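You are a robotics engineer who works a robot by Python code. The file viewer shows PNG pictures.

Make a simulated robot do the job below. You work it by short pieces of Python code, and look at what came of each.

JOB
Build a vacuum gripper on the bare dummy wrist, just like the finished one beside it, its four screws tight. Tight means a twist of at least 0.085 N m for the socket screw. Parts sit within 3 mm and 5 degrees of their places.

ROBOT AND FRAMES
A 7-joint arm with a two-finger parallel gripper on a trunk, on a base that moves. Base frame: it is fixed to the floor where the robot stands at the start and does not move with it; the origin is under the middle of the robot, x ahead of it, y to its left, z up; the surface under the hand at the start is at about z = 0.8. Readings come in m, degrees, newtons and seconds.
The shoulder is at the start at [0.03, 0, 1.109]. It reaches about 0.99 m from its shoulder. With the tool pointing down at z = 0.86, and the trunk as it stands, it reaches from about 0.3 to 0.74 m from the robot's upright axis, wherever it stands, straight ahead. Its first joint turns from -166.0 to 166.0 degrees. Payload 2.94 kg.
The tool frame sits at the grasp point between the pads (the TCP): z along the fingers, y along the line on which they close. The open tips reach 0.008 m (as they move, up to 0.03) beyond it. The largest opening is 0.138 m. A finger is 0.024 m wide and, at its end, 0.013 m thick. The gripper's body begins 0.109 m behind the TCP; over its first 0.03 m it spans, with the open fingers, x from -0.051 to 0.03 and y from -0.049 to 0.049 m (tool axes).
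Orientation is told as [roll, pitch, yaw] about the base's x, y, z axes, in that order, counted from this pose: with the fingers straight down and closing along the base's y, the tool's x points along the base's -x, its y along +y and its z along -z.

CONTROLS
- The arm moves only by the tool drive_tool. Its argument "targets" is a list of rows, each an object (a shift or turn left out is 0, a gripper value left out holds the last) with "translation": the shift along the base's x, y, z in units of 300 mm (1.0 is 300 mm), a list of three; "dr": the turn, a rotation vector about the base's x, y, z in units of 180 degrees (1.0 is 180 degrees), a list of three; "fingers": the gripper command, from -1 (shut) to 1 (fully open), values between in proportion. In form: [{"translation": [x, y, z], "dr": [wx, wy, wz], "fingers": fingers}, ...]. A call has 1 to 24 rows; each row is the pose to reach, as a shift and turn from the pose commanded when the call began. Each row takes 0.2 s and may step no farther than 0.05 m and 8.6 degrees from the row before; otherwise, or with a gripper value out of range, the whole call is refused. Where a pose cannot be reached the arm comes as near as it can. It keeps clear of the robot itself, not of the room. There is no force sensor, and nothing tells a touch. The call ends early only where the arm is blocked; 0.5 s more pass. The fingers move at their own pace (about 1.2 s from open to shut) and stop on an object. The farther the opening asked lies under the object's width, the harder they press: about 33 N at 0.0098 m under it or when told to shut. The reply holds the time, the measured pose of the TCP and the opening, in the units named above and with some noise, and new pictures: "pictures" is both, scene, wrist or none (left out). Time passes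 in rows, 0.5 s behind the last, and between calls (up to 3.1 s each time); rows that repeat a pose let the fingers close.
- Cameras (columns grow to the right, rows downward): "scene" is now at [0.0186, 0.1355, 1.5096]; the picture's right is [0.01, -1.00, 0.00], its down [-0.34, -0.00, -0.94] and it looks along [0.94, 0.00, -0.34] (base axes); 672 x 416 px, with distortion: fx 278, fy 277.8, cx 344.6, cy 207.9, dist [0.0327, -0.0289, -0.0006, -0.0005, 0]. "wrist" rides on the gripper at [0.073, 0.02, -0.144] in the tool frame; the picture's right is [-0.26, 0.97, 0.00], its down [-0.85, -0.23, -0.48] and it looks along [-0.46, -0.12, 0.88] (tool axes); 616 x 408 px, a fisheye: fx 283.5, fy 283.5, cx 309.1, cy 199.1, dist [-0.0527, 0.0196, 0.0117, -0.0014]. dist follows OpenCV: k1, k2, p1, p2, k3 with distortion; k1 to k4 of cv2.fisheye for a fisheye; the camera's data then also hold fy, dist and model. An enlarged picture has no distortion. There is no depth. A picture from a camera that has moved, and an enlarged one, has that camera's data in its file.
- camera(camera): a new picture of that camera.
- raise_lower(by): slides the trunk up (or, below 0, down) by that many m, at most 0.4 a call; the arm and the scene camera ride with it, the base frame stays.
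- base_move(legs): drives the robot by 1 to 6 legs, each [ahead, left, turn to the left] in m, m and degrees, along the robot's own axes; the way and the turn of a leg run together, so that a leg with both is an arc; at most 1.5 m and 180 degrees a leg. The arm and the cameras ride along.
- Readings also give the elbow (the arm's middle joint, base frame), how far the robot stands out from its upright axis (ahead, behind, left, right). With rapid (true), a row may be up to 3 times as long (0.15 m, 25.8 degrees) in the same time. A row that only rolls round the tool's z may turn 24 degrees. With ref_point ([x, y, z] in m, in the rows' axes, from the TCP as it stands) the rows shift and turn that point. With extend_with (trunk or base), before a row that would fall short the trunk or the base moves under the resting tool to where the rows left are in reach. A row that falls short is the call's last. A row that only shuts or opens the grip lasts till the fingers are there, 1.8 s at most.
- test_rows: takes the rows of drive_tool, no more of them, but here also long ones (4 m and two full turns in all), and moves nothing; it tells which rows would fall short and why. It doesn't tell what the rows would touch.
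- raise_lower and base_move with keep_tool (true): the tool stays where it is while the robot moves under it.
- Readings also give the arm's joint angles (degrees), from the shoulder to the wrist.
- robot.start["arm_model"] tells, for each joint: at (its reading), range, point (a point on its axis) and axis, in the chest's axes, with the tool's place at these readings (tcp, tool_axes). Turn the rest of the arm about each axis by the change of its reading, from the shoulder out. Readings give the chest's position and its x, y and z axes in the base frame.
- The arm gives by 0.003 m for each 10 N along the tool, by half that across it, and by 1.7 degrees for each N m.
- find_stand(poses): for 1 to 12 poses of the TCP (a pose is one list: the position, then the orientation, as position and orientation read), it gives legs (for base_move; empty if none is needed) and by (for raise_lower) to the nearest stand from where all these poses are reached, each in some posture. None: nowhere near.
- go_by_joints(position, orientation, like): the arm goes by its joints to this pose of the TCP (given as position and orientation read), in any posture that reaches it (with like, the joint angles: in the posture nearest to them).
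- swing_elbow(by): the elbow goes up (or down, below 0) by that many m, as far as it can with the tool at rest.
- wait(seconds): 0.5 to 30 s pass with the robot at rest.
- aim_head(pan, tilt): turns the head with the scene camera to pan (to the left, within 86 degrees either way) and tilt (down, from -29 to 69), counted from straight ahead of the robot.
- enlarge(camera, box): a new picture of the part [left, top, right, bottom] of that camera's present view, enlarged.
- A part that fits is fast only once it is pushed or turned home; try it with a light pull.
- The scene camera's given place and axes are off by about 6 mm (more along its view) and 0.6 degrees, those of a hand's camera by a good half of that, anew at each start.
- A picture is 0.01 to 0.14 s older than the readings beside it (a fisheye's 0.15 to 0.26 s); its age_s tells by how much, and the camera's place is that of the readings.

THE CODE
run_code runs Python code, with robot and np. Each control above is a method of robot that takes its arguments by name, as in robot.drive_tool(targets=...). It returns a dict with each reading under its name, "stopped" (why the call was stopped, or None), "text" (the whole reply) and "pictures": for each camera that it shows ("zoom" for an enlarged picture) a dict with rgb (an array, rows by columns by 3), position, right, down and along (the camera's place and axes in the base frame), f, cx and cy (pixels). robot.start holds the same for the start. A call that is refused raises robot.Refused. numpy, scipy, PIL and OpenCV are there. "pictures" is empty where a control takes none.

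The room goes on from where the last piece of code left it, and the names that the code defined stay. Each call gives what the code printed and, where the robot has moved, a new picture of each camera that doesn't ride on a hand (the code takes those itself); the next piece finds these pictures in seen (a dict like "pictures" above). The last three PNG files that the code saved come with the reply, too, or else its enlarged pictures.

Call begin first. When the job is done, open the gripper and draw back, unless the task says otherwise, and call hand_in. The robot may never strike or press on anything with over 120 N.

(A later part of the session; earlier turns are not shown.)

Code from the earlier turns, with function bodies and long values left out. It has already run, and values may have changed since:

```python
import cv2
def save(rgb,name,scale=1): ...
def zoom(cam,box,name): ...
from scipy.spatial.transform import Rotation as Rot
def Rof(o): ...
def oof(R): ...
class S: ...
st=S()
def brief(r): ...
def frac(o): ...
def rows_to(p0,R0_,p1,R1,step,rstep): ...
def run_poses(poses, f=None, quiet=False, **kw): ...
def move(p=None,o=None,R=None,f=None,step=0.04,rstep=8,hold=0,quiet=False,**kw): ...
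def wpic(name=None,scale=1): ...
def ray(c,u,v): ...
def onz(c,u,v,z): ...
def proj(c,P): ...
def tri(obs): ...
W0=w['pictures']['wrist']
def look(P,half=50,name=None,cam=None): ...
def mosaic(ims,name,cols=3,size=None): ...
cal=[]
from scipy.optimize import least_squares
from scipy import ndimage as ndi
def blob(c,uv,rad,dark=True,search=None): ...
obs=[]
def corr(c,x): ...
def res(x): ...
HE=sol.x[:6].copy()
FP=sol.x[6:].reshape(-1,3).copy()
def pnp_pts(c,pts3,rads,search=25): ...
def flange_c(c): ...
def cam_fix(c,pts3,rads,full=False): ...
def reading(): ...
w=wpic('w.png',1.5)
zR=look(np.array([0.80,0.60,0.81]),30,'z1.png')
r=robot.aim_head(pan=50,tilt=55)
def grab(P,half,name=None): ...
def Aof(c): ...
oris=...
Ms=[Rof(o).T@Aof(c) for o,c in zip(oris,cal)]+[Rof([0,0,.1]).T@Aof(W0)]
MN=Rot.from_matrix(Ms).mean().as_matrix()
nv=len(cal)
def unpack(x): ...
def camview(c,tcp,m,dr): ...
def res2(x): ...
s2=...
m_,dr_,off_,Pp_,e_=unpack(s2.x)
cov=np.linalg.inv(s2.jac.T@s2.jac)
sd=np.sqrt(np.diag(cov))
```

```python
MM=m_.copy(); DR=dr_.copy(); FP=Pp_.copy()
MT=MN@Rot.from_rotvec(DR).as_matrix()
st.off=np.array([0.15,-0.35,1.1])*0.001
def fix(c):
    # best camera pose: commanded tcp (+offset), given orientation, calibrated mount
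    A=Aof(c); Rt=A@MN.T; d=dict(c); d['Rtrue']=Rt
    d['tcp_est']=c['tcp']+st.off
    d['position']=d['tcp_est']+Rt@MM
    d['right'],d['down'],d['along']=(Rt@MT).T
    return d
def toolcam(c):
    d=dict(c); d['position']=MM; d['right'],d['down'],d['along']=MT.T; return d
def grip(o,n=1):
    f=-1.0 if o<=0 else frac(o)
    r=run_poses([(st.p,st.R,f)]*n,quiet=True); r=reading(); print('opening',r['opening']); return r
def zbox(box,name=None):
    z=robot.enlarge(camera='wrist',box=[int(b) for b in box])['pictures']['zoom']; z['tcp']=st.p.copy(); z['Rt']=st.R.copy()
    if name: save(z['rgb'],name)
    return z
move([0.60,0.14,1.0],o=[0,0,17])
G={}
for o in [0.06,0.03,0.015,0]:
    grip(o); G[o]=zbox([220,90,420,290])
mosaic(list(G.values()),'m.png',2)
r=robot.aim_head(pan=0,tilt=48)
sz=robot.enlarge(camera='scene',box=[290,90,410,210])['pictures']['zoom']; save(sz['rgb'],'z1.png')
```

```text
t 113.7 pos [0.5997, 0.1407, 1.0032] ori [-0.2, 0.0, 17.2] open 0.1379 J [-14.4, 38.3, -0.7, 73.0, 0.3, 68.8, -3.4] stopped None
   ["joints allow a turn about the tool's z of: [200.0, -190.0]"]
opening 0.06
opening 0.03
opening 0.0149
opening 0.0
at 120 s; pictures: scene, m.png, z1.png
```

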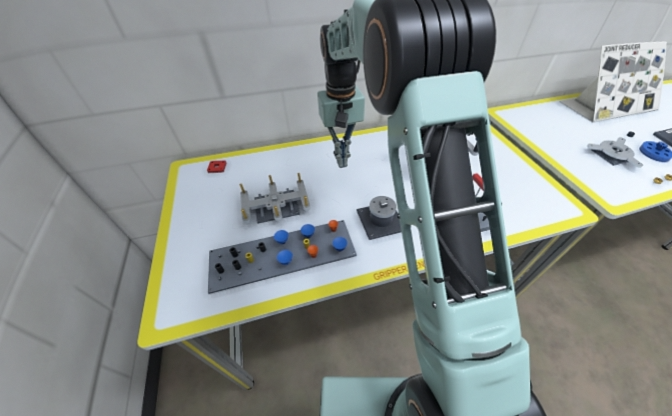

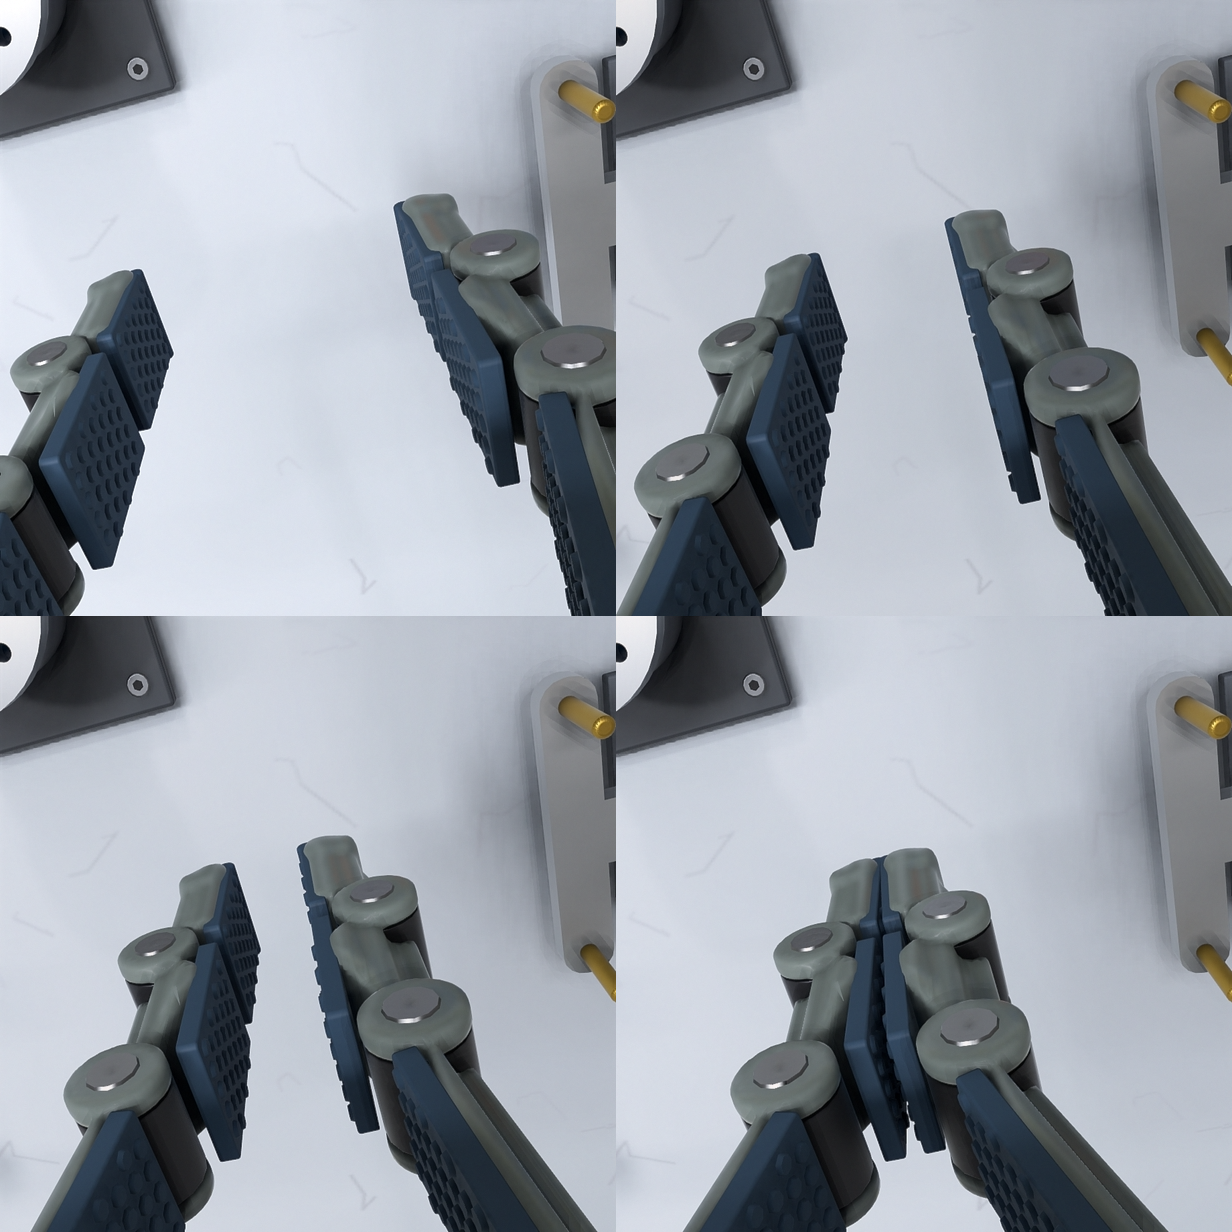

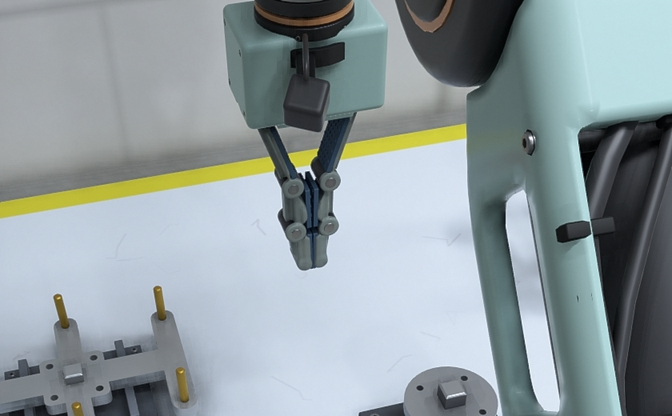

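```python
def ony(c,u,v,y):
    o,d=ray(c,u,v); return o+d*(y-o[1])/d[1]
def onx(c,u,v,x):
    o,d=ray(c,u,v); return o+d*(x-o[0])/d[0]
GG={}
for o in [0.08,0.06,0.03,0.015]:
    grip(o); c=toolcam(wpic())
    L=proj(c,[0,-o/2,0.02])[0]; Rr=proj(c,[0,o/2,0.02])[0]
    GG[o]=(zbox([L[0]-35,L[1]-35,L[0]+35,L[1]+35]),zbox([Rr[0]-35,Rr[1]-35,Rr[0]+35,Rr[1]+35]))
mosaic([GG[0.08][0],GG[0.08][1],GG[0.06][0],GG[0.06][1]],'m.png',2)
mosaic([GG[0.03][0],GG[0.03][1],GG[0.015][0],GG[0.015][1]],'m2.png',2)
```

```text
opening 0.0793
opening 0.0597
opening 0.0297
opening 0.0148
at 125 s; pictures: scene, m.png, m2.png
```

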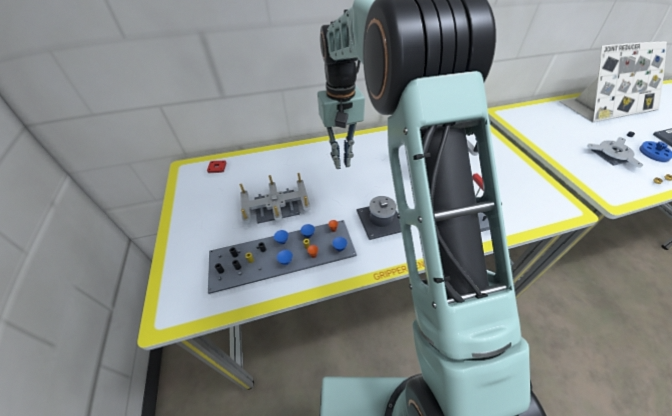

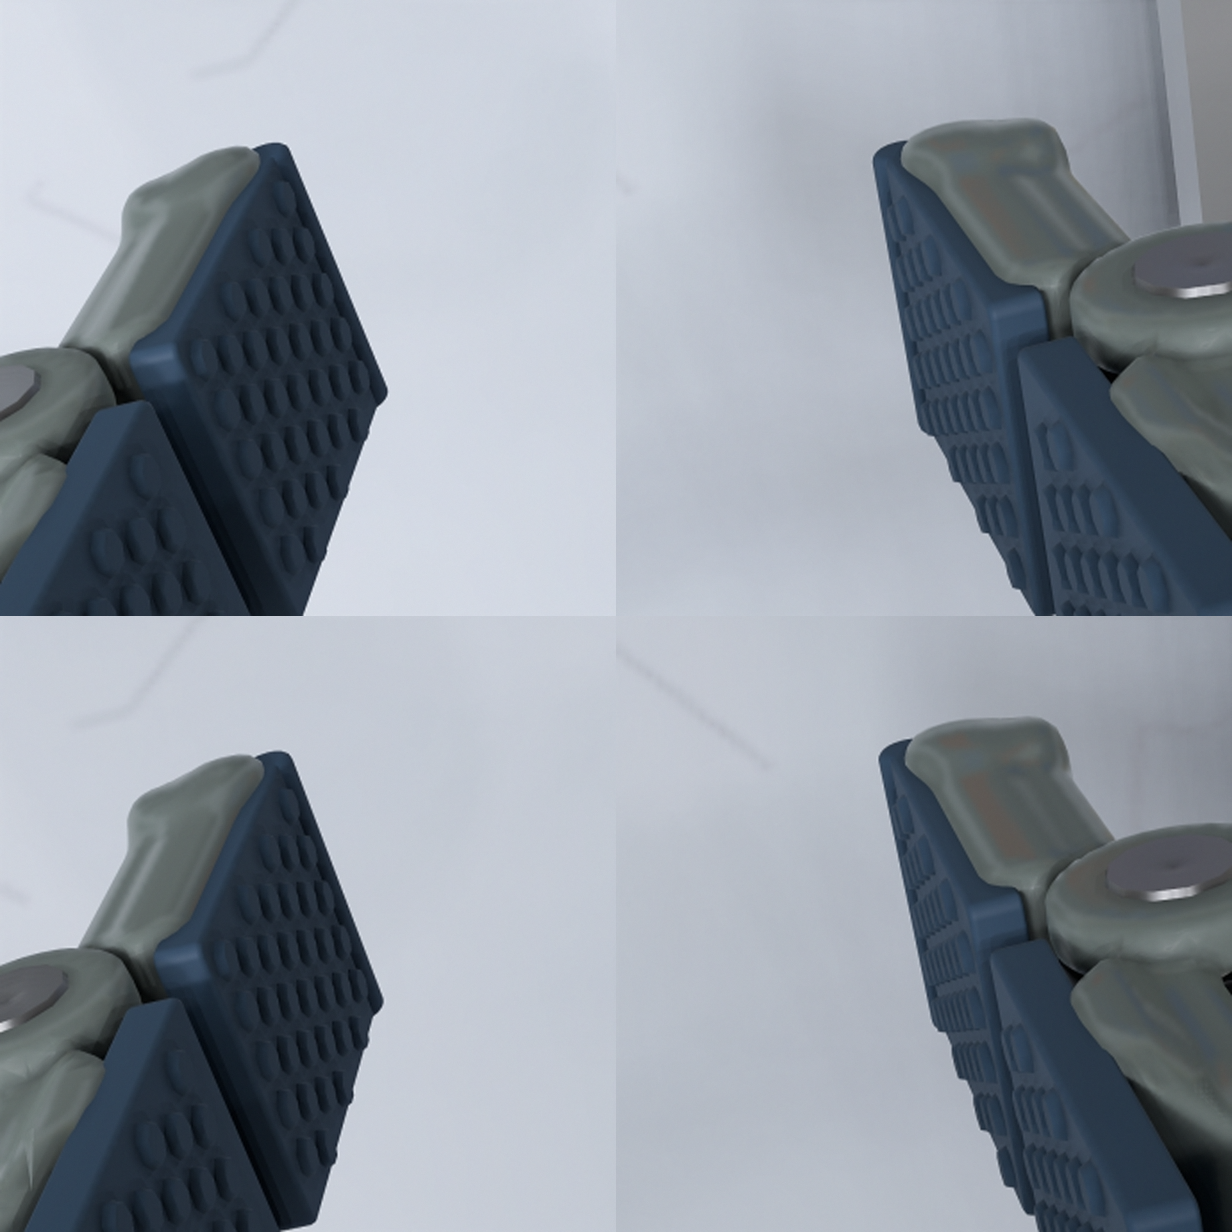

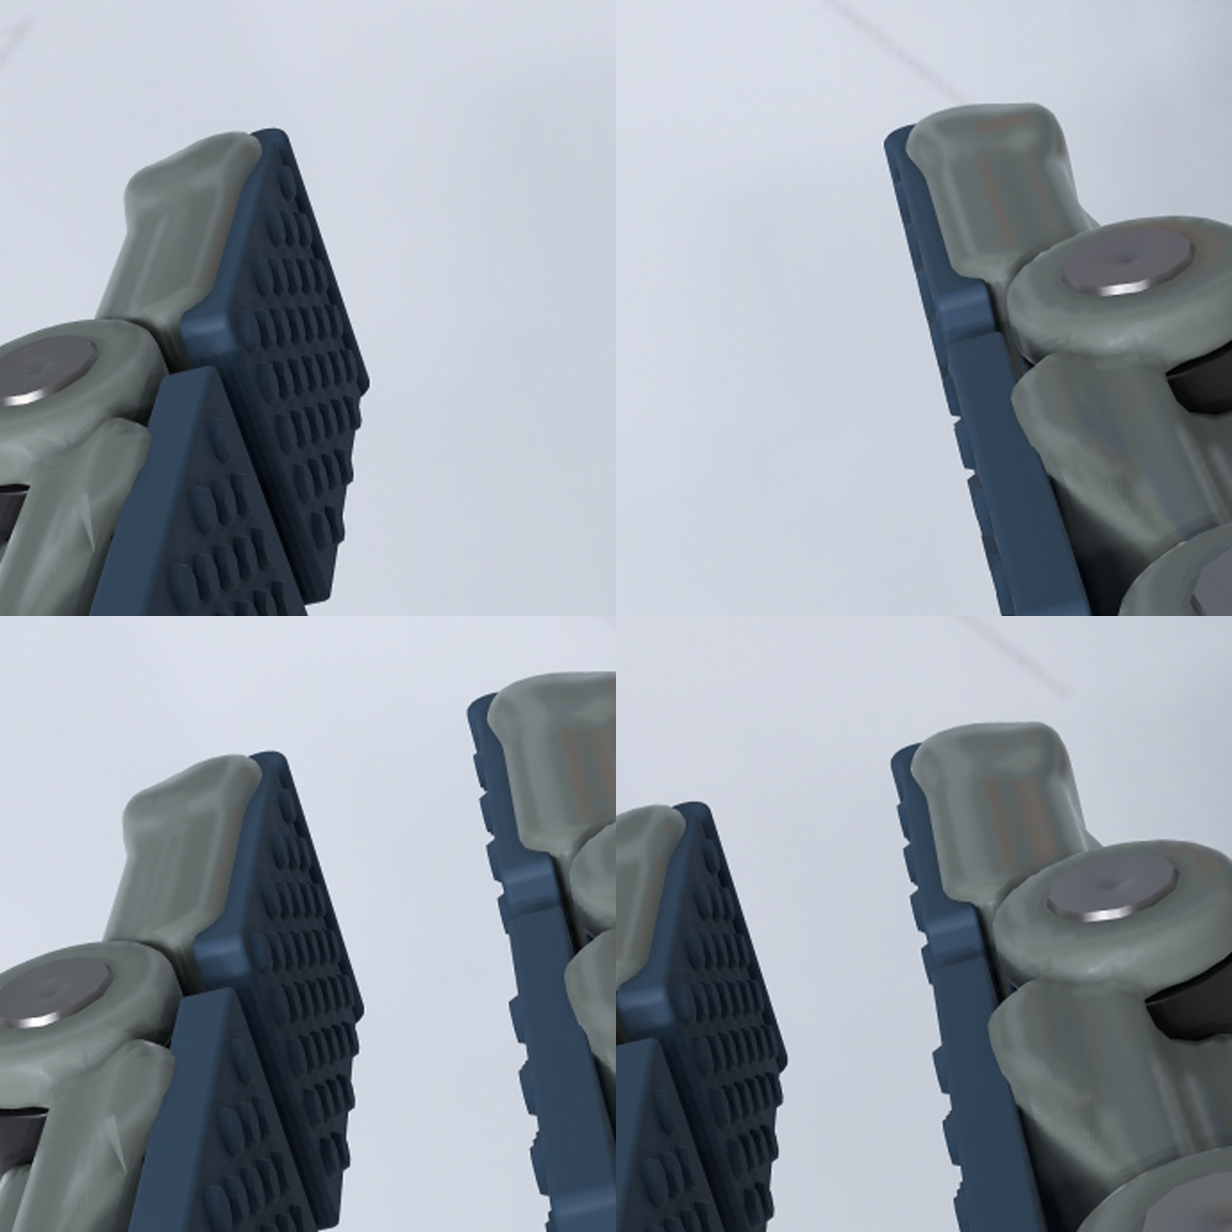

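```python
data={0.08:(0.0793,[((287,143),(873-616,153)),((389,397),(920-616,432))]),
0.06:(0.0597,[((288,751-616),(878-616,750-616)),((384,1006-616),(933-616,1027-616))]),
0.03:(0.0297,[((286,127),(883-616,136)),((370,388),None)]),
0.015:(0.0148,[((283,751-616),(890-616,755-616)),((364,1015-616),None)])}
for o,(om,prs) in data.items():
    cl,cr=toolcam(GG[o][0]),toolcam(GG[o][1])
    for bump in [0,0.0007]:
        h=om/2+bump
        for a,b in prs:
            if b is None: print(o,bump,'far L',ony(cl,*a,-h)*1000); continue
            f=lambda x: np.concatenate([proj(cl,[x[0],x[1]-h,x[2]])[0]-a,proj(cr,[x[0],x[1]+h,x[2]])[0]-b])
            s=least_squares(f,[0,0,0.02],x_scale=0.001); print(o,bump,s.x*1000,np.round(s.fun,1))
```

```text
0.08 0 [12.454   0.5463 24.9803] [ 0.4  1.5 -0.4 -1.4]
0.08 0 [-11.4891   0.3384  24.8292] [ 0.3  1.2 -0.3 -1.1]
0.08 0.0007 [11.3626  0.216  27.8979] [ 0.4  1.5 -0.4 -1.4]
0.08 0.0007 [-13.0032   0.0045  27.7442] [ 0.3  1.2 -0.3 -1.1]
0.06 0 [12.444   0.4472 27.4897] [ 0.2  0.8 -0.2 -0.8]
0.06 0 [-11.6947   0.2648  27.6281] [ 0.2  0.8 -0.2 -0.8]
0.06 0.0007 [10.994   0.0062 31.424 ] [ 0.2  0.8 -0.2 -0.8]
0.06 0.0007 [-13.7108  -0.1805  31.5657] [ 0.2  0.8 -0.2 -0.8]
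0.03 0 [12.0571  0.4361 28.9865] [ 0.2  0.8 -0.2 -0.7]
0.03 0 far L [-12.3784 -14.85    29.4492]
0.03 0.0007 [ 9.1242 -0.4509 36.9655] [ 0.2  0.8 -0.2 -0.7]
0.03 0.0007 far L [-14.1571 -15.55    32.9331]
0.015 0 [11.977   0.3577 28.0201] [ 0.1  0.4 -0.1 -0.4]
0.015 0 far L [-12.7022  -7.4     28.9026]
0.015 0.0007 [ 6.0838 -1.4296 43.9406] [ 0.1  0.4 -0.1 -0.4]
0.015 0.0007 far L [-14.9865  -8.1     33.3461]
at 125 s; pictures: none, as the robot has not moved
```

```python
MM=MM-np.array([0.0003,0.0004,0.0])
def tipz(o): return 0.0297-(0.075-np.sqrt(0.075**2-(o/2-0.016)**2))
cR=fix(zR)
hp=[(313,276),(454,292),(391,386),(256,373)]
for z in [0.808,0.812,0.816]:
    P=np.array([onz(cR,*h,z) for h in hp]); print(z,P.mean(0),[round(np.linalg.norm(P[i]-P[(i+1)%4]),4) for i in range(4)],[round(np.degrees(np.arctan2(*(P[(i+1)%4]-P[i])[[1,0]])),1) for i in range(4)])
RP=np.mean([onz(cR,*h,0.812) for h in hp],0)
for pitch in [0,-20,-35,-45]:
    R=Rot.from_euler('z',25,degrees=True).as_matrix()@Rof([0,pitch,0])
    p=RP-R[:,2]*0.02
    print(pitch,robot.find_stand(poses=[list(p)+list(oof(R)),list(p+[0,0,0.08])+list(oof(R))])['text'])
r=robot.aim_head(pan=15,tilt=69)
```

```text
0.808 [0.8019 0.6117 0.808 ] [np.float64(0.0407), np.float64(0.0409), np.float64(0.0406), np.float64(0.0411)] [np.float64(94.7), np.float64(5.7), np.float64(-85.1), np.float64(-174.1)]
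0.812 [0.7976 0.6084 0.812 ] [np.float64(0.0403), np.float64(0.0404), np.float64(0.0401), np.float64(0.0406)] [np.float64(94.7), np.float64(5.7), np.float64(-85.1), np.float64(-174.1)]
0.816 [0.7933 0.605  0.816 ] [np.float64(0.0398), np.float64(0.04), np.float64(0.0397), np.float64(0.0402)] [np.float64(94.7), np.float64(5.7), np.float64(-85.1), np.float64(-174.1)]
0 legs: None
by: None
-20 legs: [[0.3, 0.225, 0.0], [0.0, 0.0, 15.0]]
by: -0.3
-35 legs: [[0.15, 0.225, 0.0], [0.0, 0.0, 15.0]]
by: 0.0
-45 legs: [[0.15, 0.15, 0.0], [0.0, 0.0, 15.0]]
by: 0.0
at 126 s; pictures: scene
```

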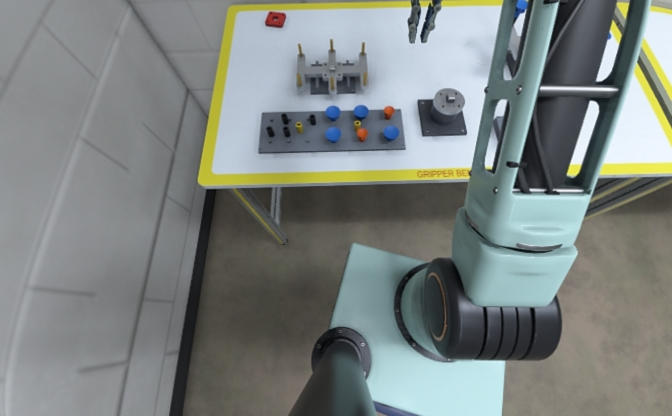

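```python
TH=16.665
UV=Rot.from_euler('z',TH,degrees=True).as_matrix()
def uv(P): return UV.T@np.array(P)
def xy(u,v,z=0): return UV@np.array([u,v,z])
sc=seen['scene']
for n,(a,b,z) in dict(wall1=(215,192,0),wall2=(183,410,0),foot=(285,243,0),foot2=(278,225,0),corner=(199,186,0.8),edge=(450,181,.8),back=(300,4,.8),chestFL=(354,243,0.95),chestBL=(333,320,0.95),chestR=(505,370,.95)).items(): print(n,onz(sc,a,b,z),uv(onz(sc,a,b,z)))
grip(0.1)
move([0.45,0.05,1.05],o=[0,20,0])
w=wpic('w.png',1.5); Wb=w
```

```text
wall1 [0.4209 1.0254 0.    ] [0.6973 0.8616 0.    ]
wall2 [-0.5657  0.7247  0.    ] [-0.3342  0.8565  0.    ]
foot [0.2431 0.5471 0.    ] [0.3898 0.4544 0.    ]
foot2 [0.3277 0.6169 0.    ] [0.4908 0.497  0.    ]
corner [0.1784 0.584  0.8   ] [0.3384 0.5083 0.8   ]
edge [ 0.3564 -0.0265  0.8   ] [ 0.3338 -0.1276  0.8   ]
back [0.8956 0.5523 0.8   ] [1.0163 0.2722 0.8   ]
chestFL [0.0986 0.1653 0.95  ] [0.1418 0.13   0.95  ]
chestBL [-0.034   0.1668  0.95  ] [0.0152 0.1695 0.95  ]
chestR [-0.034  -0.1062  0.95  ] [-0.063 -0.092  0.95 ]
opening 0.1
t 129.4 pos [0.45, 0.0494, 1.0507] ori [-0.3, 19.6, -0.2] open 0.1 J [-9.1, 24.8, -4.8, 89.8, 3.4, 85.2, 3.8] stopped None
   ["joints allow a turn about the tool's z of: [210.0, -190.0]"]
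at 129 s; pictures: scene, w.png
```

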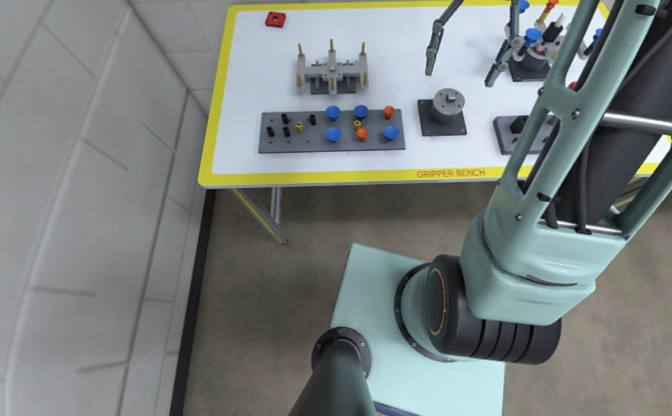

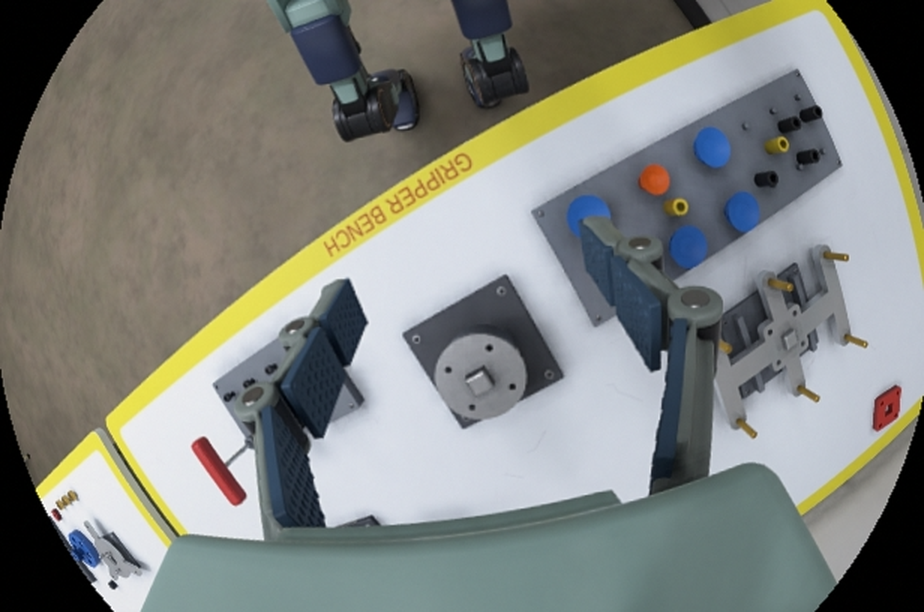

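```python
def resync():
    r=reading(); st.p=np.array(r['position'],float); st.R=Rof(r['orientation']); st.off=np.zeros(3); return r
move([0.50,0.05,1.08],o=[0,0,0],quiet=True)
r=robot.base_move(legs=[[0,0,16.5],[0.0,0.12,0],[0.135,0,0]]); print(r['text'])
r=resync()
def test(p,R):
    rows=[{'translation':((np.array(p)-st.p)/0.3).tolist(),'dr':(Rot.from_matrix(R@st.R.T).as_rotvec()/np.pi).tolist(),'fingers':st.f}]
    return robot.test_rows(targets=rows)['text']
def Rty(yaw,pitch): return Rot.from_euler('z',yaw,degrees=True).as_matrix()@Rof([0,pitch,0])
for pitch in [-20,-25,-30,-35,-40]:
    R=Rty(5.2,pitch); p=RP-R[:,2]*0.02
    print(pitch,test(p,R)); print('   up',test(p+[-0.0,0,0.05],R))
```

```text
clock: 134.2
position: [0.5578, 0.3382, 1.0815]
orientation: [-0.3, -0.1, 15.9]
opening: 0.1
joint angles: [-10.5, 16.0, -5.1, 94.8, 1.1, 69.2, 5.4]
elbow: [0.2388, 0.2162, 1.4436]
trunk travel left (down, up): [-0.329, 0.125]
robot x, y, heading: [0.0911, 0.1513, 16.2]
stands out: [0.55, 0.283, 0.283, 0.283]
chest position: [0.0917, 0.1517, 1.1084]
chest axes: [[0.9608, 0.2773, -0.0002], [-0.2773, 0.9608, 0.0], [0.0002, 0.0001, 1.0]]
head pan, tilt: [15.0, 68.7]
-20 would fall short: row 1 (row 1: the arm is stretched; short by 0.019 m and 1.0 degrees; no clear posture reaches the last pose from here; it does with the base 0.1 m ahead and 0.0 to the left; it does with the tool turned by [22.0, -19.0, 7.0] degrees about the base axes; with extend_with the robot looks for a place from which the rows are in reach)
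   up would fall short: row 1 (row 1: the arm is stretched; short by 0.019 m and 1.0 degrees; no clear posture reaches the last pose from here; it does with the base 0.1 m ahead and 0.0 to the left; it does with the tool turned by [11.0, -10.0, 4.0] degrees about the base axes; with extend_with the robot looks for a place from which the rows are in reach)
-25 every row is in reach
   up every row is in reach
-30 every row is in reach
   up every row is in reach
-35 every row is in reach
   up every row is in reach
-40 every row is in reach
   up every row is in reach
at 135 s; pictures: scene
```

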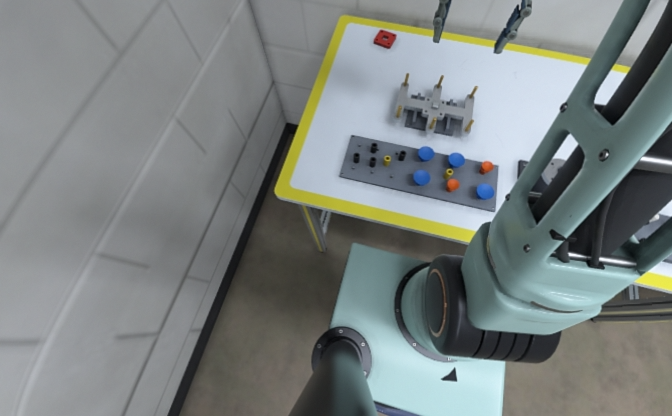

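```python
robot.aim_head(pan=15,tilt=42)
Rg=Rty(5.2,-30)
move(RP-Rg[:,2]*0.02+[-0.06,-0.04,0.22],R=Rg,f=frac(0.09))
move(RP-Rg[:,2]*0.02+[-0.02,0,0.09],R=Rg)
zR2=grab(RP,60,'z1.png'); w=wpic('w.png',1.5)
```

```text
t 138.6 pos [0.7288, 0.5662, 1.0507] ori [0.1, -30.2, 5.0] open 0.0901 J [-29.8, 43.1, -11.0, 63.5, -12.0, 49.2, 40.3] stopped None
   ["joints allow a turn about the tool's z of: [160.0, -230.0]"]
t 140.5 pos [0.767, 0.608, 0.9181] ori [0.1, -30.1, 5.0] open 0.0901 J [-29.0, 61.9, -10.9, 49.9, -11.3, 44.6, 43.4] stopped None
   ["joints allow a turn about the tool's z of: [150.0, -230.0]"]
at 141 s; pictures: scene, z1.png, w.png
```

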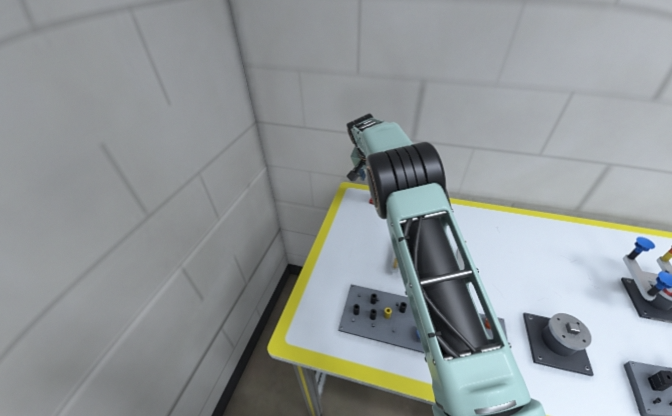

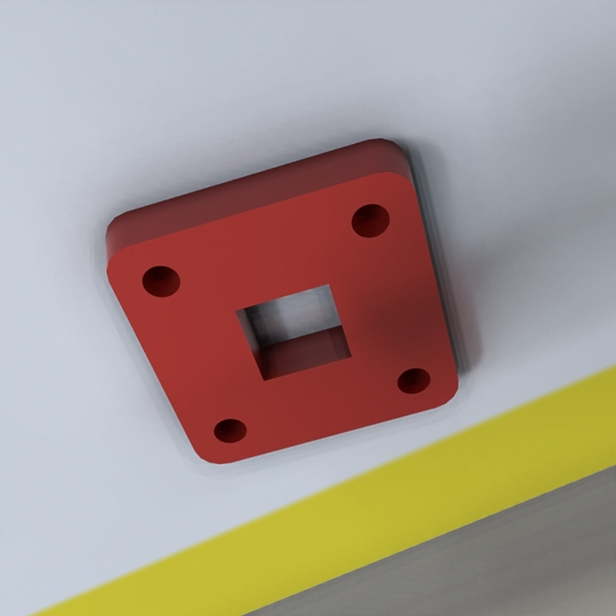

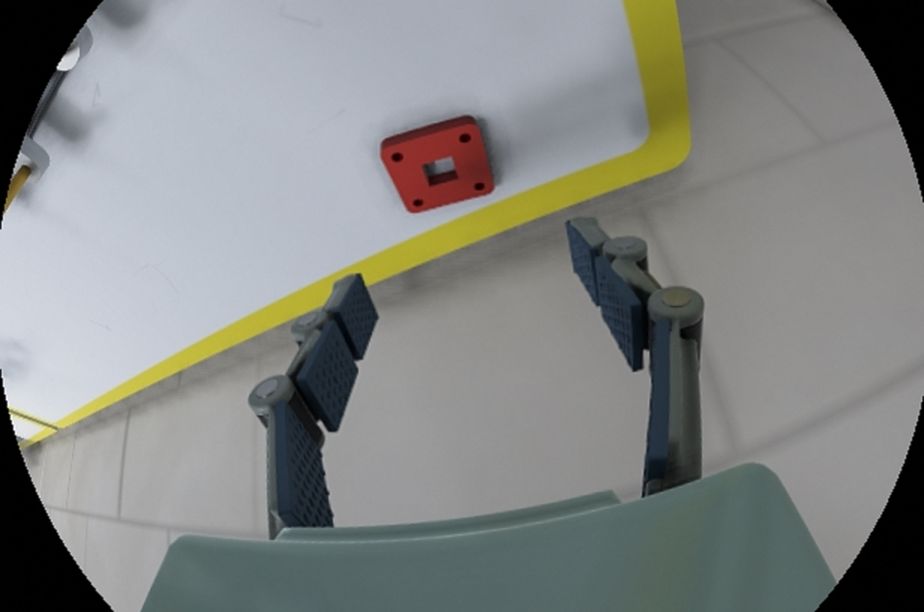

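```python
def Rz(a): return Rot.from_euler('z',a,degrees=True).as_matrix()
SQ=np.array([[-1,-1,0],[-1,1,0],[1,1,0],[1,-1,0]])*0.02
def fit_planar(c,model,uvs,x0,zfix=None):
    def pts(x): return np.array([x[0],x[1],x[2] if zfix is None else zfix])+model@Rz(x[3]*1000).T
    f=lambda x:(proj(c,pts(x))-np.array(uvs)).ravel()
    s=least_squares(f,[x0[0],x0[1],x0[2],x0[3]/1000],x_scale=0.001)
    x=s.x.copy(); x[3]*=1000
    if zfix is not None: x[2]=zfix
    return x,np.sqrt((s.fun**2).mean())
c=fix(zR2)
x,e=fit_planar(c,SQ,[(161,281),(370.5,220.5),(413.5,380.5),(230,430.5)],[*RP,5]); print(x,e)
def loc(P,x): return Rz(x[3]).T@(P-x[:3])*1000
for p in [(236,310),(330,283),(352,357),(264,381),(250,212),(437,270),(330,435),(150,370)]: print(p,loc(onz(c,*p,x[2]),x))
# thickness: near bottom edge
for h in [0.008,0.010,0.012,0.014]: print(h,loc(onz(c,245,176,x[2]-h),x))
```

```text
[0.7979 0.6017 0.8097 4.8295] 0.053340788719737436
(236, 310) [-9.2133 -9.033   0.    ]
(330, 283) [-9.2791  9.6142  0.    ]
(352, 357) [9.531  9.3218 0.    ]
(264, 381) [ 9.4647 -9.2141  0.    ]
(250, 212) [-28.5506  -0.0621   0.    ]
(437, 270) [-5.4474 29.6722  0.    ]
(330, 435) [28.8208 -0.3097  0.    ]
(150, 370) [ -1.0053 -29.6392   0.    ]
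0.008 [-30.2059   0.2101  -8.    ]
0.01 [-28.8803  -0.0519 -10.    ]
0.012 [-27.5546  -0.3139 -12.    ]
0.014 [-26.2289  -0.5759 -14.    ]
at 141 s; pictures: none, as the robot has not moved
```

```python
Rg=Rty(x[3],-30)
def tcp_for_plate(x): 
    tip=x[:3]+Rz(x[3])@np.array([0.007,0,-0.002]); return tip-Rg[:,2]*0.0286
pg=tcp_for_plate(x)
move(pg+[0,0,0.025],R=Rg,f=frac(0.08))
z=grab(x[:3],90,'z1.png'); c=fix(z)
P=x[:3]+SQ@Rz(x[3]).T
def holes_fit(c,x,model=SQ,rad=0.0033,zfix=None,search=20,use=None):
    P=x[:3]+model@Rz(x[3]).T; o=pnp_pts(c,P,[rad]*len(P),search=search)
    if use is not None: o=[a for a in o if a[0] in use]
    xx,e=fit_planar(c,model[[j for j,_ in o]],[u for _,u in o],x,zfix); return xx,e,o
print(holes_fit(c,x))
```

```text
t 142.0 pos [0.7905, 0.6032, 0.8555] ori [0.0, -30.1, 5.0] open 0.0801 J [-26.7, 70.6, -10.5, 43.0, -10.9, 42.6, 42.9] stopped None
   ["joints allow a turn about the tool's z of: [140.0, -230.0]"]
(array([0.7965, 0.6008, 0.8124, 5.1738]), np.float64(2.183801667900586), [(0, array([215.2892, 305.4179])), (1, array([398.9851, 255.1505])), (2, array([427.1642, 375.3301])), (3, array([272.873 , 422.2686]))])
at 143 s; pictures: scene, z1.png
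```

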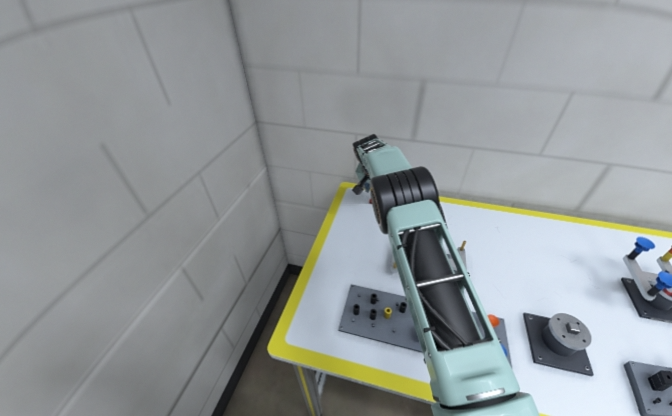

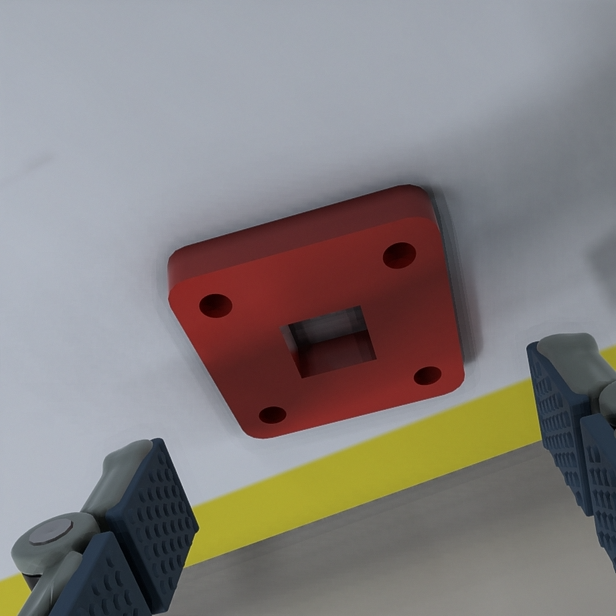

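```python
def circle(ctr,r,n=32,a0=0,a1=360):
    t=np.radians(np.linspace(a0,a1,n,endpoint=(a1-a0<360)))
    return np.array(ctr)+r*np.stack([np.cos(t),np.sin(t),0*t],1),np.stack([-np.sin(t),np.cos(t),0*t],1)
def seg(a,b,n=12):
    a=np.array(a,float);b=np.array(b,float);t=np.linspace(0,1,n)[:,None]
    return a+(b-a)*t,np.tile((b-a)/np.linalg.norm(b-a),(n,1))
def cat(L): return np.concatenate([l[0] for l in L]),np.concatenate([l[1] for l in L])
def square(ctr,h,cut=0.001,n=10,sides=(0,1,2,3),hy=None):
    hy=hy or h; c=np.array(ctr,float)
    L=[seg(c+[-h,-hy+cut,0],c+[-h,hy-cut,0],n),seg(c+[-h+cut,hy,0],c+[h-cut,hy,0],n),seg(c+[h,hy-cut,0],c+[h,-hy+cut,0],n),seg(c+[h-cut,-hy,0],c+[-h+cut,-hy,0],n)]
    return cat([L[i] for i in sides])
def cyl_sil(c,p0,p1,r,n=12):
    p0=np.array(p0,float);p1=np.array(p1,float);a=(p1-p0)/np.linalg.norm(p1-p0)
    v=np.array(c['position'])-p0; v=v-a*(v@a); d=np.linalg.norm(v); v/=d; s=np.cross(a,v)
    k=r/d; L=[]
    for sg in (1,-1):
        o=r*(k*v+sg*np.sqrt(1-k*k)*s); L.append(seg(p0+o,p1+o,n))
    return cat(L)
def posed(M,x):
    R=Rz(x[3]) if len(x)==4 else Rot.from_euler('xyz',[x[4],x[5],x[3]],degrees=True).as_matrix()
    return M[0]@R.T+np.array(x[:3]),M[1]@R.T
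def edgefit(cams,fn,x0,free=None,searches=(14,8,4,3),scale=None,prior=None,minstr=1.5):
    # fn(x,c)->(pts,tangents)
    if isinstance(cams,dict): cams=[cams]
    x=np.array(x0,float); free=list(range(len(x))) if free is None else list(free)
    scale=np.array(scale if scale is not None else [0.001 if i<3 else 1.0 for i in range(len(x))])
    ims=[cv2.GaussianBlur(np.sqrt(c['rgb'].astype(np.float32))*16,(0,0),0.9) for c in cams]
    for S_ in searches:
        meas=[]
        for c,im in zip(cams,ims):
            P,T=fn(x,c); uvp=proj(c,P); t=proj(c,P+T*1e-4)-uvp; t/=np.linalg.norm(t,axis=1)[:,None]+1e-12
            nrm=np.stack([-t[:,1],t[:,0]],1); s=np.arange(-S_-3,S_+3.01,0.25)
            prof=0
            for k in (-1.5,0,1.5):
                Q=uvp[:,None]+nrm[:,None]*s[None,:,None]+t[:,None]*k
                prof=prof+np.stack([ndi.map_coordinates(im[...,ch],[Q[...,1],Q[...,0]],order=1,mode='nearest') for ch in range(3)],-1)/3
            g=np.linalg.norm(ndi.gaussian_filter1d(prof,2,axis=1,order=1),axis=2)*4
            gw=g*np.exp(-0.5*(s/(S_*0.9))**2)*(np.abs(s)<=S_)
            pk=np.zeros_like(g,bool); pk[:,1:-1]=(g[:,1:-1]>=g[:,:-2])&(g[:,1:-1]>=g[:,2:])
            i=np.argmax(gw*pk,1); st_=(g*pk)[np.arange(len(i)),i]
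            ok=(st_>minstr)&(uvp.min(1)>4)&(uvp[:,0]<im.shape[1]-4)&(uvp[:,1]<im.shape[0]-4)&(np.abs(s[i])<=S_)
            meas.append((uvp+nrm*s[i][:,None],nrm,ok,np.sqrt(np.minimum(st_,10)/10)))
        xs=x.copy()
        def f(d):
            y=xs.copy(); y[free]+=d*scale[free]; out=[]
            for c,(q,nrm,ok,wt) in zip(cams,meas):
                out.append((((proj(c,fn(y,c)[0])-q)*nrm).sum(1)*wt)[ok])
            out.append(d*0.02)
            if prior is not None: out.append(prior(y))
            return np.concatenate(out)
        s_=least_squares(f,np.zeros(len(free)),loss='cauchy',f_scale=max(0.7,S_/5),diff_step=None)
        x[free]+=s_.x*scale[free]
    n=sum(m[2].sum() for m in meas); r=s_.fun[:n]; tot=sum(len(m[2]) for m in meas)
    return x,dict(med=round(float(np.median(np.abs(r))),2),inl=round(float((np.abs(r)<1.2).sum()/tot),2))
def overlay(c,P,name=None,col=(0,255,0),im=None):
    im=c['rgb'].copy() if im is None else im
    for u,v in proj(c,P):
        if abs(u)<5000 and abs(v)<5000: cv2.circle(im,(int(round(u*8)),int(round(v*8))),8,col,-1,cv2.LINE_AA,3)
    if name: save(im,name)
    return im
def plate_model(rh=0.00325,hs=0.00935,ho=0.029): return cat([circle(p,rh,20) for p in SQ]+[square([0,0,0],hs),square([0,0,0],ho,0.008)])
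fnp=lambda y,c: posed(plate_model(*y[4:7]),y[:4])
for cc in [fix(zR2),c]:
    y,q=edgefit(cc,fnp,[*x,0.00325,0.00935,0.029],scale=[.001]*3+[1]+[.001]*3); print(y*[1000,1000,1000,1,1000,1000,1000],q)
overlay(c,fnp(y,c)[0],'z1.png')
```

```text
[797.9789 601.6988 809.663    4.8582   3.4159   9.2919  28.9965] {'med': 0.02, 'inl': 1.0}
[798.0289 600.7754 810.447    4.8322   3.4005   9.274   28.9803] {'med': 0.03, 'inl': 1.0}
at 143 s; pictures: z1.png
```

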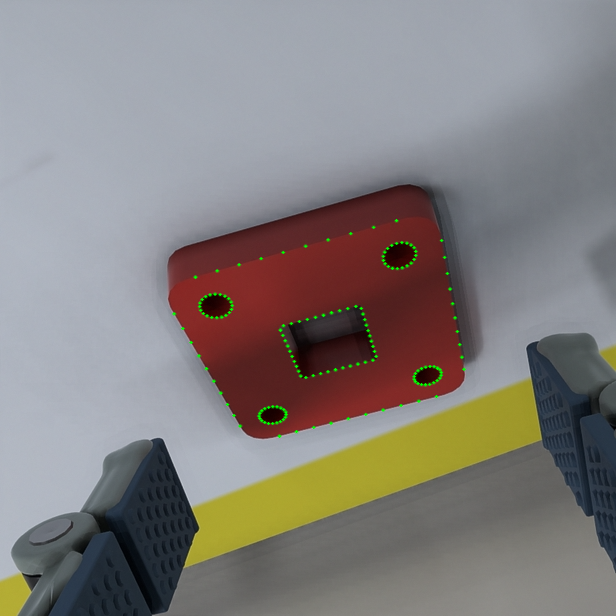

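```python
x=y[:4].copy(); PM=plate_model(0.0034,0.0093,0.029); fnp=lambda y,c: posed(PM,y)
pg=tcp_for_plate(x)
move(pg+[0,0,0.006],R=Rg,f=frac(0.07),step=0.01)
c=fix(grab(x[:3],90)); x,q=edgefit(c,fnp,x); print(x,q)
pg=tcp_for_plate(x); move(pg,step=0.003)
c=fix(grab(x[:3],90,'z1.png')); x,q=edgefit(c,fnp,x); print(x,q, (tcp_for_plate(x)-st.p)*1000)
grip(0.06); grip(0.045)
c=fix(grab(x[:3],90,'z2.png')); x,q=edgefit(c,fnp,x); print(x,q)
move(st.p+[0,0,0.02],step=0.005)
c=fix(grab(x[:3]+[0,0,0.02],90,'z3.png')); x2,q=edgefit(c,fnp,[*(x[:3]+[0,0,0.02]),x[3],0,0]); print(x2,q)
```

```text
t 143.7 pos [0.7906, 0.6024, 0.84] ori [0.1, -30.1, 5.0] open 0.0697 J [-26.6, 72.1, -10.7, 42.9, -11.0, 41.2, 43.4] stopped None
   ["joints allow a turn about the tool's z of: [150.0, -230.0]"]
[0.7976 0.6009 0.809  4.8277] {'med': 0.01, 'inl': 1.0}
t 145.3 pos [0.7901, 0.6011, 0.8316] ori [0.0, -30.1, 5.0] open 0.0697 J [-26.7, 72.4, -10.9, 43.4, -11.0, 40.3, 43.7] stopped None
   ["joints allow a turn about the tool's z of: [150.0, -230.0]"]
[0.7982 0.6019 0.809  4.9183] {'med': 0.01, 'inl': 0.99} [0.5651 1.0053 0.0518]
opening 0.06
opening 0.058
[0.7984 0.6008 0.8089 4.8424] {'med': 0.03, 'inl': 0.96}
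t 149.7 pos [0.7903, 0.6009, 0.852] ori [0.0, -30.1, 5.0] open 0.058 J [-26.8, 70.3, -10.7, 44.5, -10.9, 41.3, 43.1] stopped None
   ["joints allow a turn about the tool's z of: [150.0, -230.0]"]
[ 0.7985  0.6009  0.8289  4.7982  0.112  -0.0806] {'med': 0.05, 'inl': 0.96}
at 150 s; pictures: scene, z1.png, z2.png, z3.png
```

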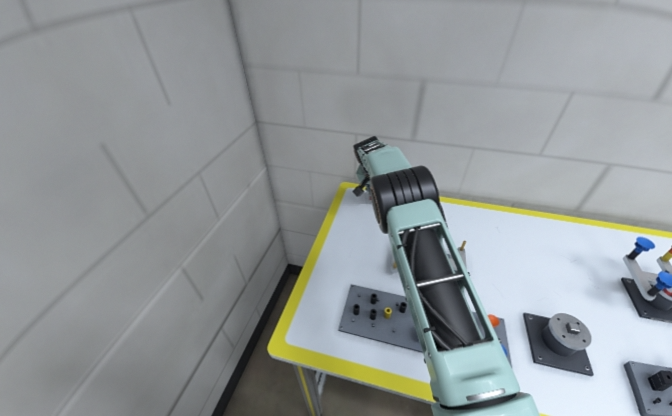

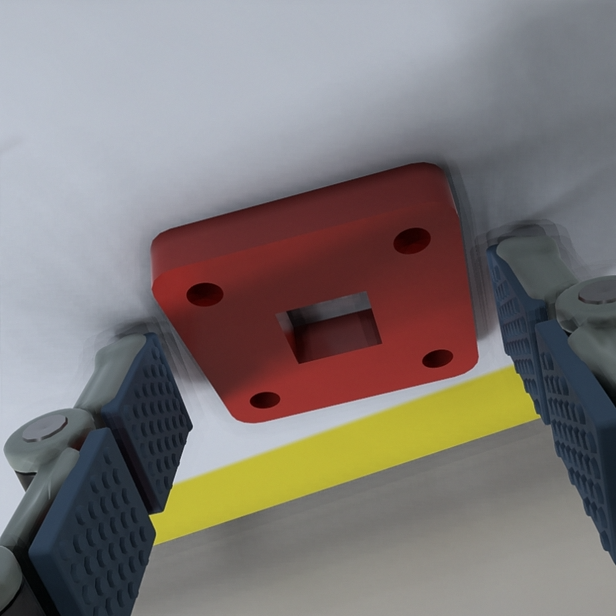

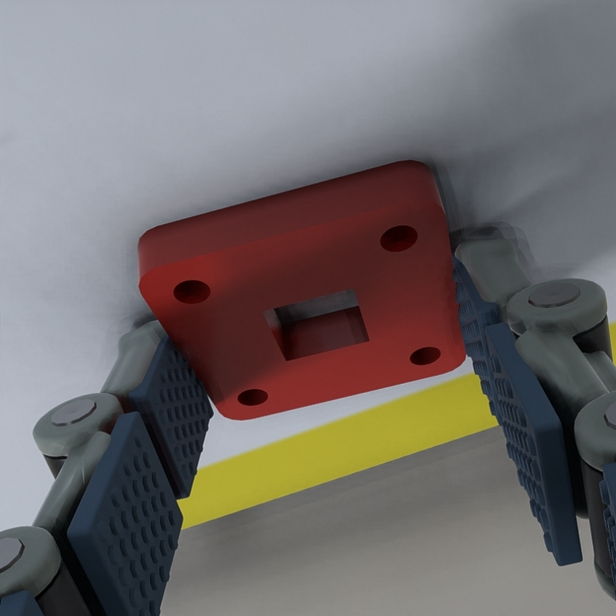

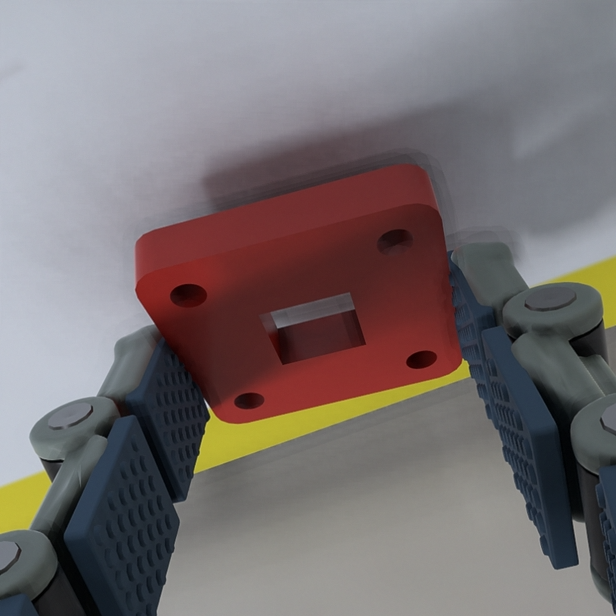

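```python
def to_tool(c,P): return c['Rtrue'].T@(np.array(P)-c['tcp_est'])
def Rx_(x): return Rz(x[3]) if len(x)==4 else Rot.from_euler('xyz',[x[4],x[5],x[3]],degrees=True).as_matrix()
held=dict(p=to_tool(c,x2[:3]),R=c['Rtrue'].T@Rx_(x2)); print(held)
move(st.p+[-0.02,0,0.12],step=0.02,quiet=True)
move([0.62,0.42,1.08],step=0.025)
r=robot.base_move(legs=[[-0.125,0,0],[0,-0.14,0.4]]); print(r['text'])
r=robot.raise_lower(by=-0.06); resync(); brief(r)
w=wpic('w.png',1.5)
```

```text
{'p': array([ 0.0044, -0.0002,  0.0239]), 'R': array([[-0.8658, -0.0037, -0.5004],
       [-0.0034,  1.    , -0.0015],
       [ 0.5004,  0.0004, -0.8658]])}
t 154.7 pos [0.6199, 0.4201, 1.081] ori [0.0, -30.1, 5.0] open 0.058 J [-32.3, 13.6, -16.1, 105.3, -17.4, 36.1, 40.4] stopped None
   ["joints allow a turn about the tool's z of: [190.0, -230.0]"]
clock: 157.5
position: [0.5373, 0.2565, 1.0802]
orientation: [0.0, -30.0, 5.7]
opening: 0.058
joint angles: [-32.3, 13.6, -16.1, 105.3, -17.5, 36.0, 40.5]
elbow: [0.1222, 0.0714, 1.4518]
trunk travel left (down, up): [-0.329, 0.125]
robot x, y, heading: [0.0105, -0.0204, 16.4]
stands out: [0.613, 0.283, 0.283, 0.283]
chest position: [0.0137, -0.0186, 1.1086]
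chest axes: [[0.9577, 0.2877, 0.0], [-0.2877, 0.9577, -0.0004], [-0.0001, 0.0004, 1.0]]
head pan, tilt: [15.0, 41.9]
t 158.8 pos [0.5366, 0.2556, 1.0202] ori [0.1, -30.1, 5.6] open 0.058 J [-32.7, 13.6, -16.6, 105.2, -17.2, 36.1, 40.2] stopped None
at 159 s; pictures: scene, w.png
```

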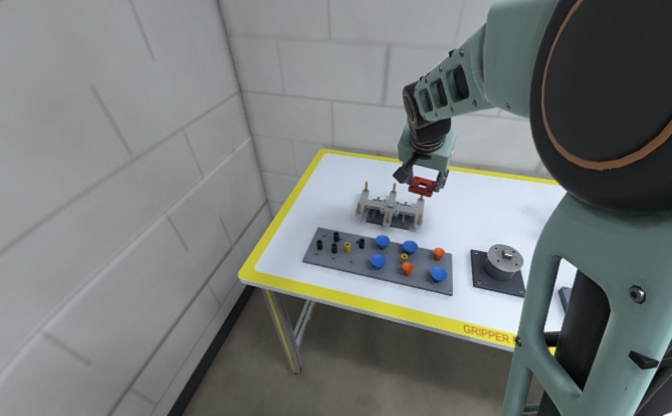

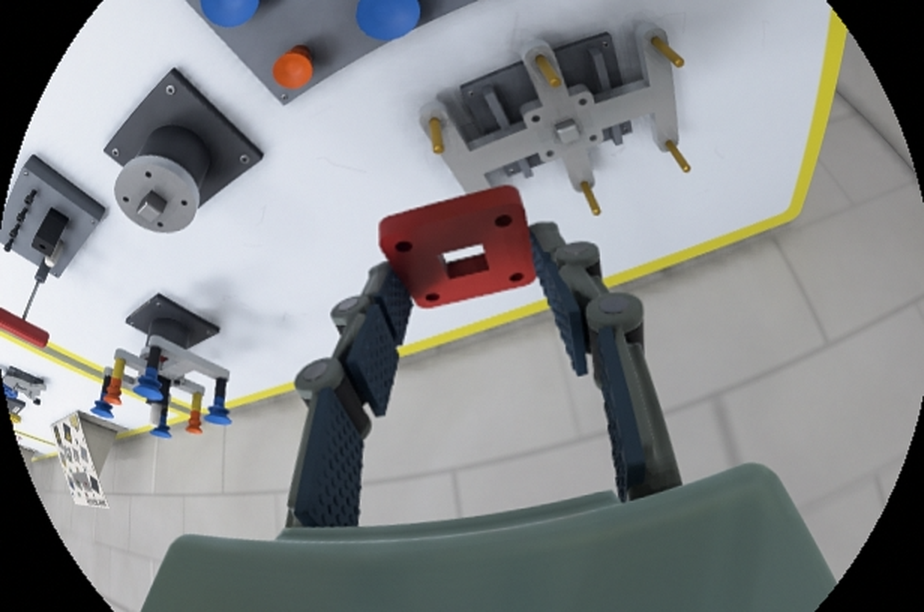

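```python
calc=[]
for i,cc in enumerate(cal):
    d=camview(cc,cc['tcp']+off_+e_[i],m_,dr_); calc.append(d)
FC=np.array([*FP[:4].mean(0),TH])
def fl_model(rh,ro): return cat([circle(p,rh,20) for p in SQ]+[circle([0,0,0],ro,60)])
y,q=edgefit([calc[i] for i in (0,5,9,11,12)],lambda y,c:posed(fl_model(*y[4:]),y[:4]),[*FC,0.0028,0.039],scale=[.001]*3+[1,.001,.001]); print(y*1000,q)
FLM=fl_model(*y[4:]); FCold=y[:4].copy()
cc=calc[11]
print('boss base',[loc(onz(cc,*p,FC[2]),FC) for p in [(274,316),(313,388),(290,410)]])
cc2=calc[10]
print('boss base',[loc(onz(cc2,*p,FC[2]),FC) for p in [(353,296),(290,346),(329,406)]])
for h in [0.012,0.014,0.016,0.018]:
    print(h,[loc(onz(cc,*p,FC[2]+h),FC)[:2] for p in [(241,350),(276,408),(226,431),(194,377)]],[loc(onz(cc2,*p,FC[2]+h),FC)[:2] for p in [(377,319),(411,368),(358,409),(323,362)]])
Rp=Rz(TH)@held['R'].T
def tcp_for(P,Rt,pl): return np.array(P)-Rt@pl
move(tcp_for(FC[:3]+xy(0.02,0,0.11),Rp,held['p']),R=Rp,step=0.03)
z=grab(FC[:3],80,'z1.png'); w=wpic('w.png',1.5)
```

```text
[  548.1853    22.7137   869.0446 16696.0826     2.9928    38.8804] {'med': 0.24, 'inl': 0.99}
boss base [array([-8.658 ,  9.2148,  0.    ]), array([9.2505, 8.6181, 0.    ]), array([11.5943,  0.3375,  0.    ])]
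boss base [array([-8.6706,  9.3453,  0.    ]), array([-8.7666, -8.6467,  0.    ]), array([ 8.0769, -8.7003,  0.    ])]
0.012 [array([-6.9731,  5.425 ]), array([7.4204, 5.5398]), array([ 7.3743, -9.2706]), array([-6.4727, -8.9895])] [array([-5.8335,  7.5198]), array([7.9998, 8.4586]), array([ 7.5663, -6.478 ]), array([-5.9418, -7.3835])]
0.014 [array([-7.2277,  6.7987]), array([7.0199, 6.9123]), array([ 6.9743, -7.7479]), array([-6.7324, -7.4697])] [array([-6.6479,  6.8792]), array([7.0566, 7.8093]), array([ 6.6272, -6.9884]), array([-6.7552, -7.8854])]
0.016 [array([-7.4822,  8.1723]), array([6.6195, 8.2848]), array([ 6.5742, -6.2253]), array([-6.992 , -5.9499])] [array([-7.4623,  6.2386]), array([6.1135, 7.1599]), array([ 5.6881, -7.4987]), array([-7.5686, -8.3873])]
0.018 [array([-7.7368,  9.546 ]), array([6.219 , 9.6573]), array([ 6.1742, -4.7026]), array([-7.2516, -4.4301])] [array([-8.2767,  5.598 ]), array([5.1703, 6.5106]), array([ 4.7489, -8.009 ]), array([-8.382 , -8.8892])]
t 161.4 pos [0.5621, 0.0252, 1.0015] ori [-0.5, -29.8, 17.2] open 0.058 J [2.6, 7.4, -15.5, 116.2, 21.3, 29.5, -33.8] stopped None
   ["joints allow a turn about the tool's z of: [240.0, -140.0]"]
at 162 s; pictures: scene, z1.png, w.png
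```

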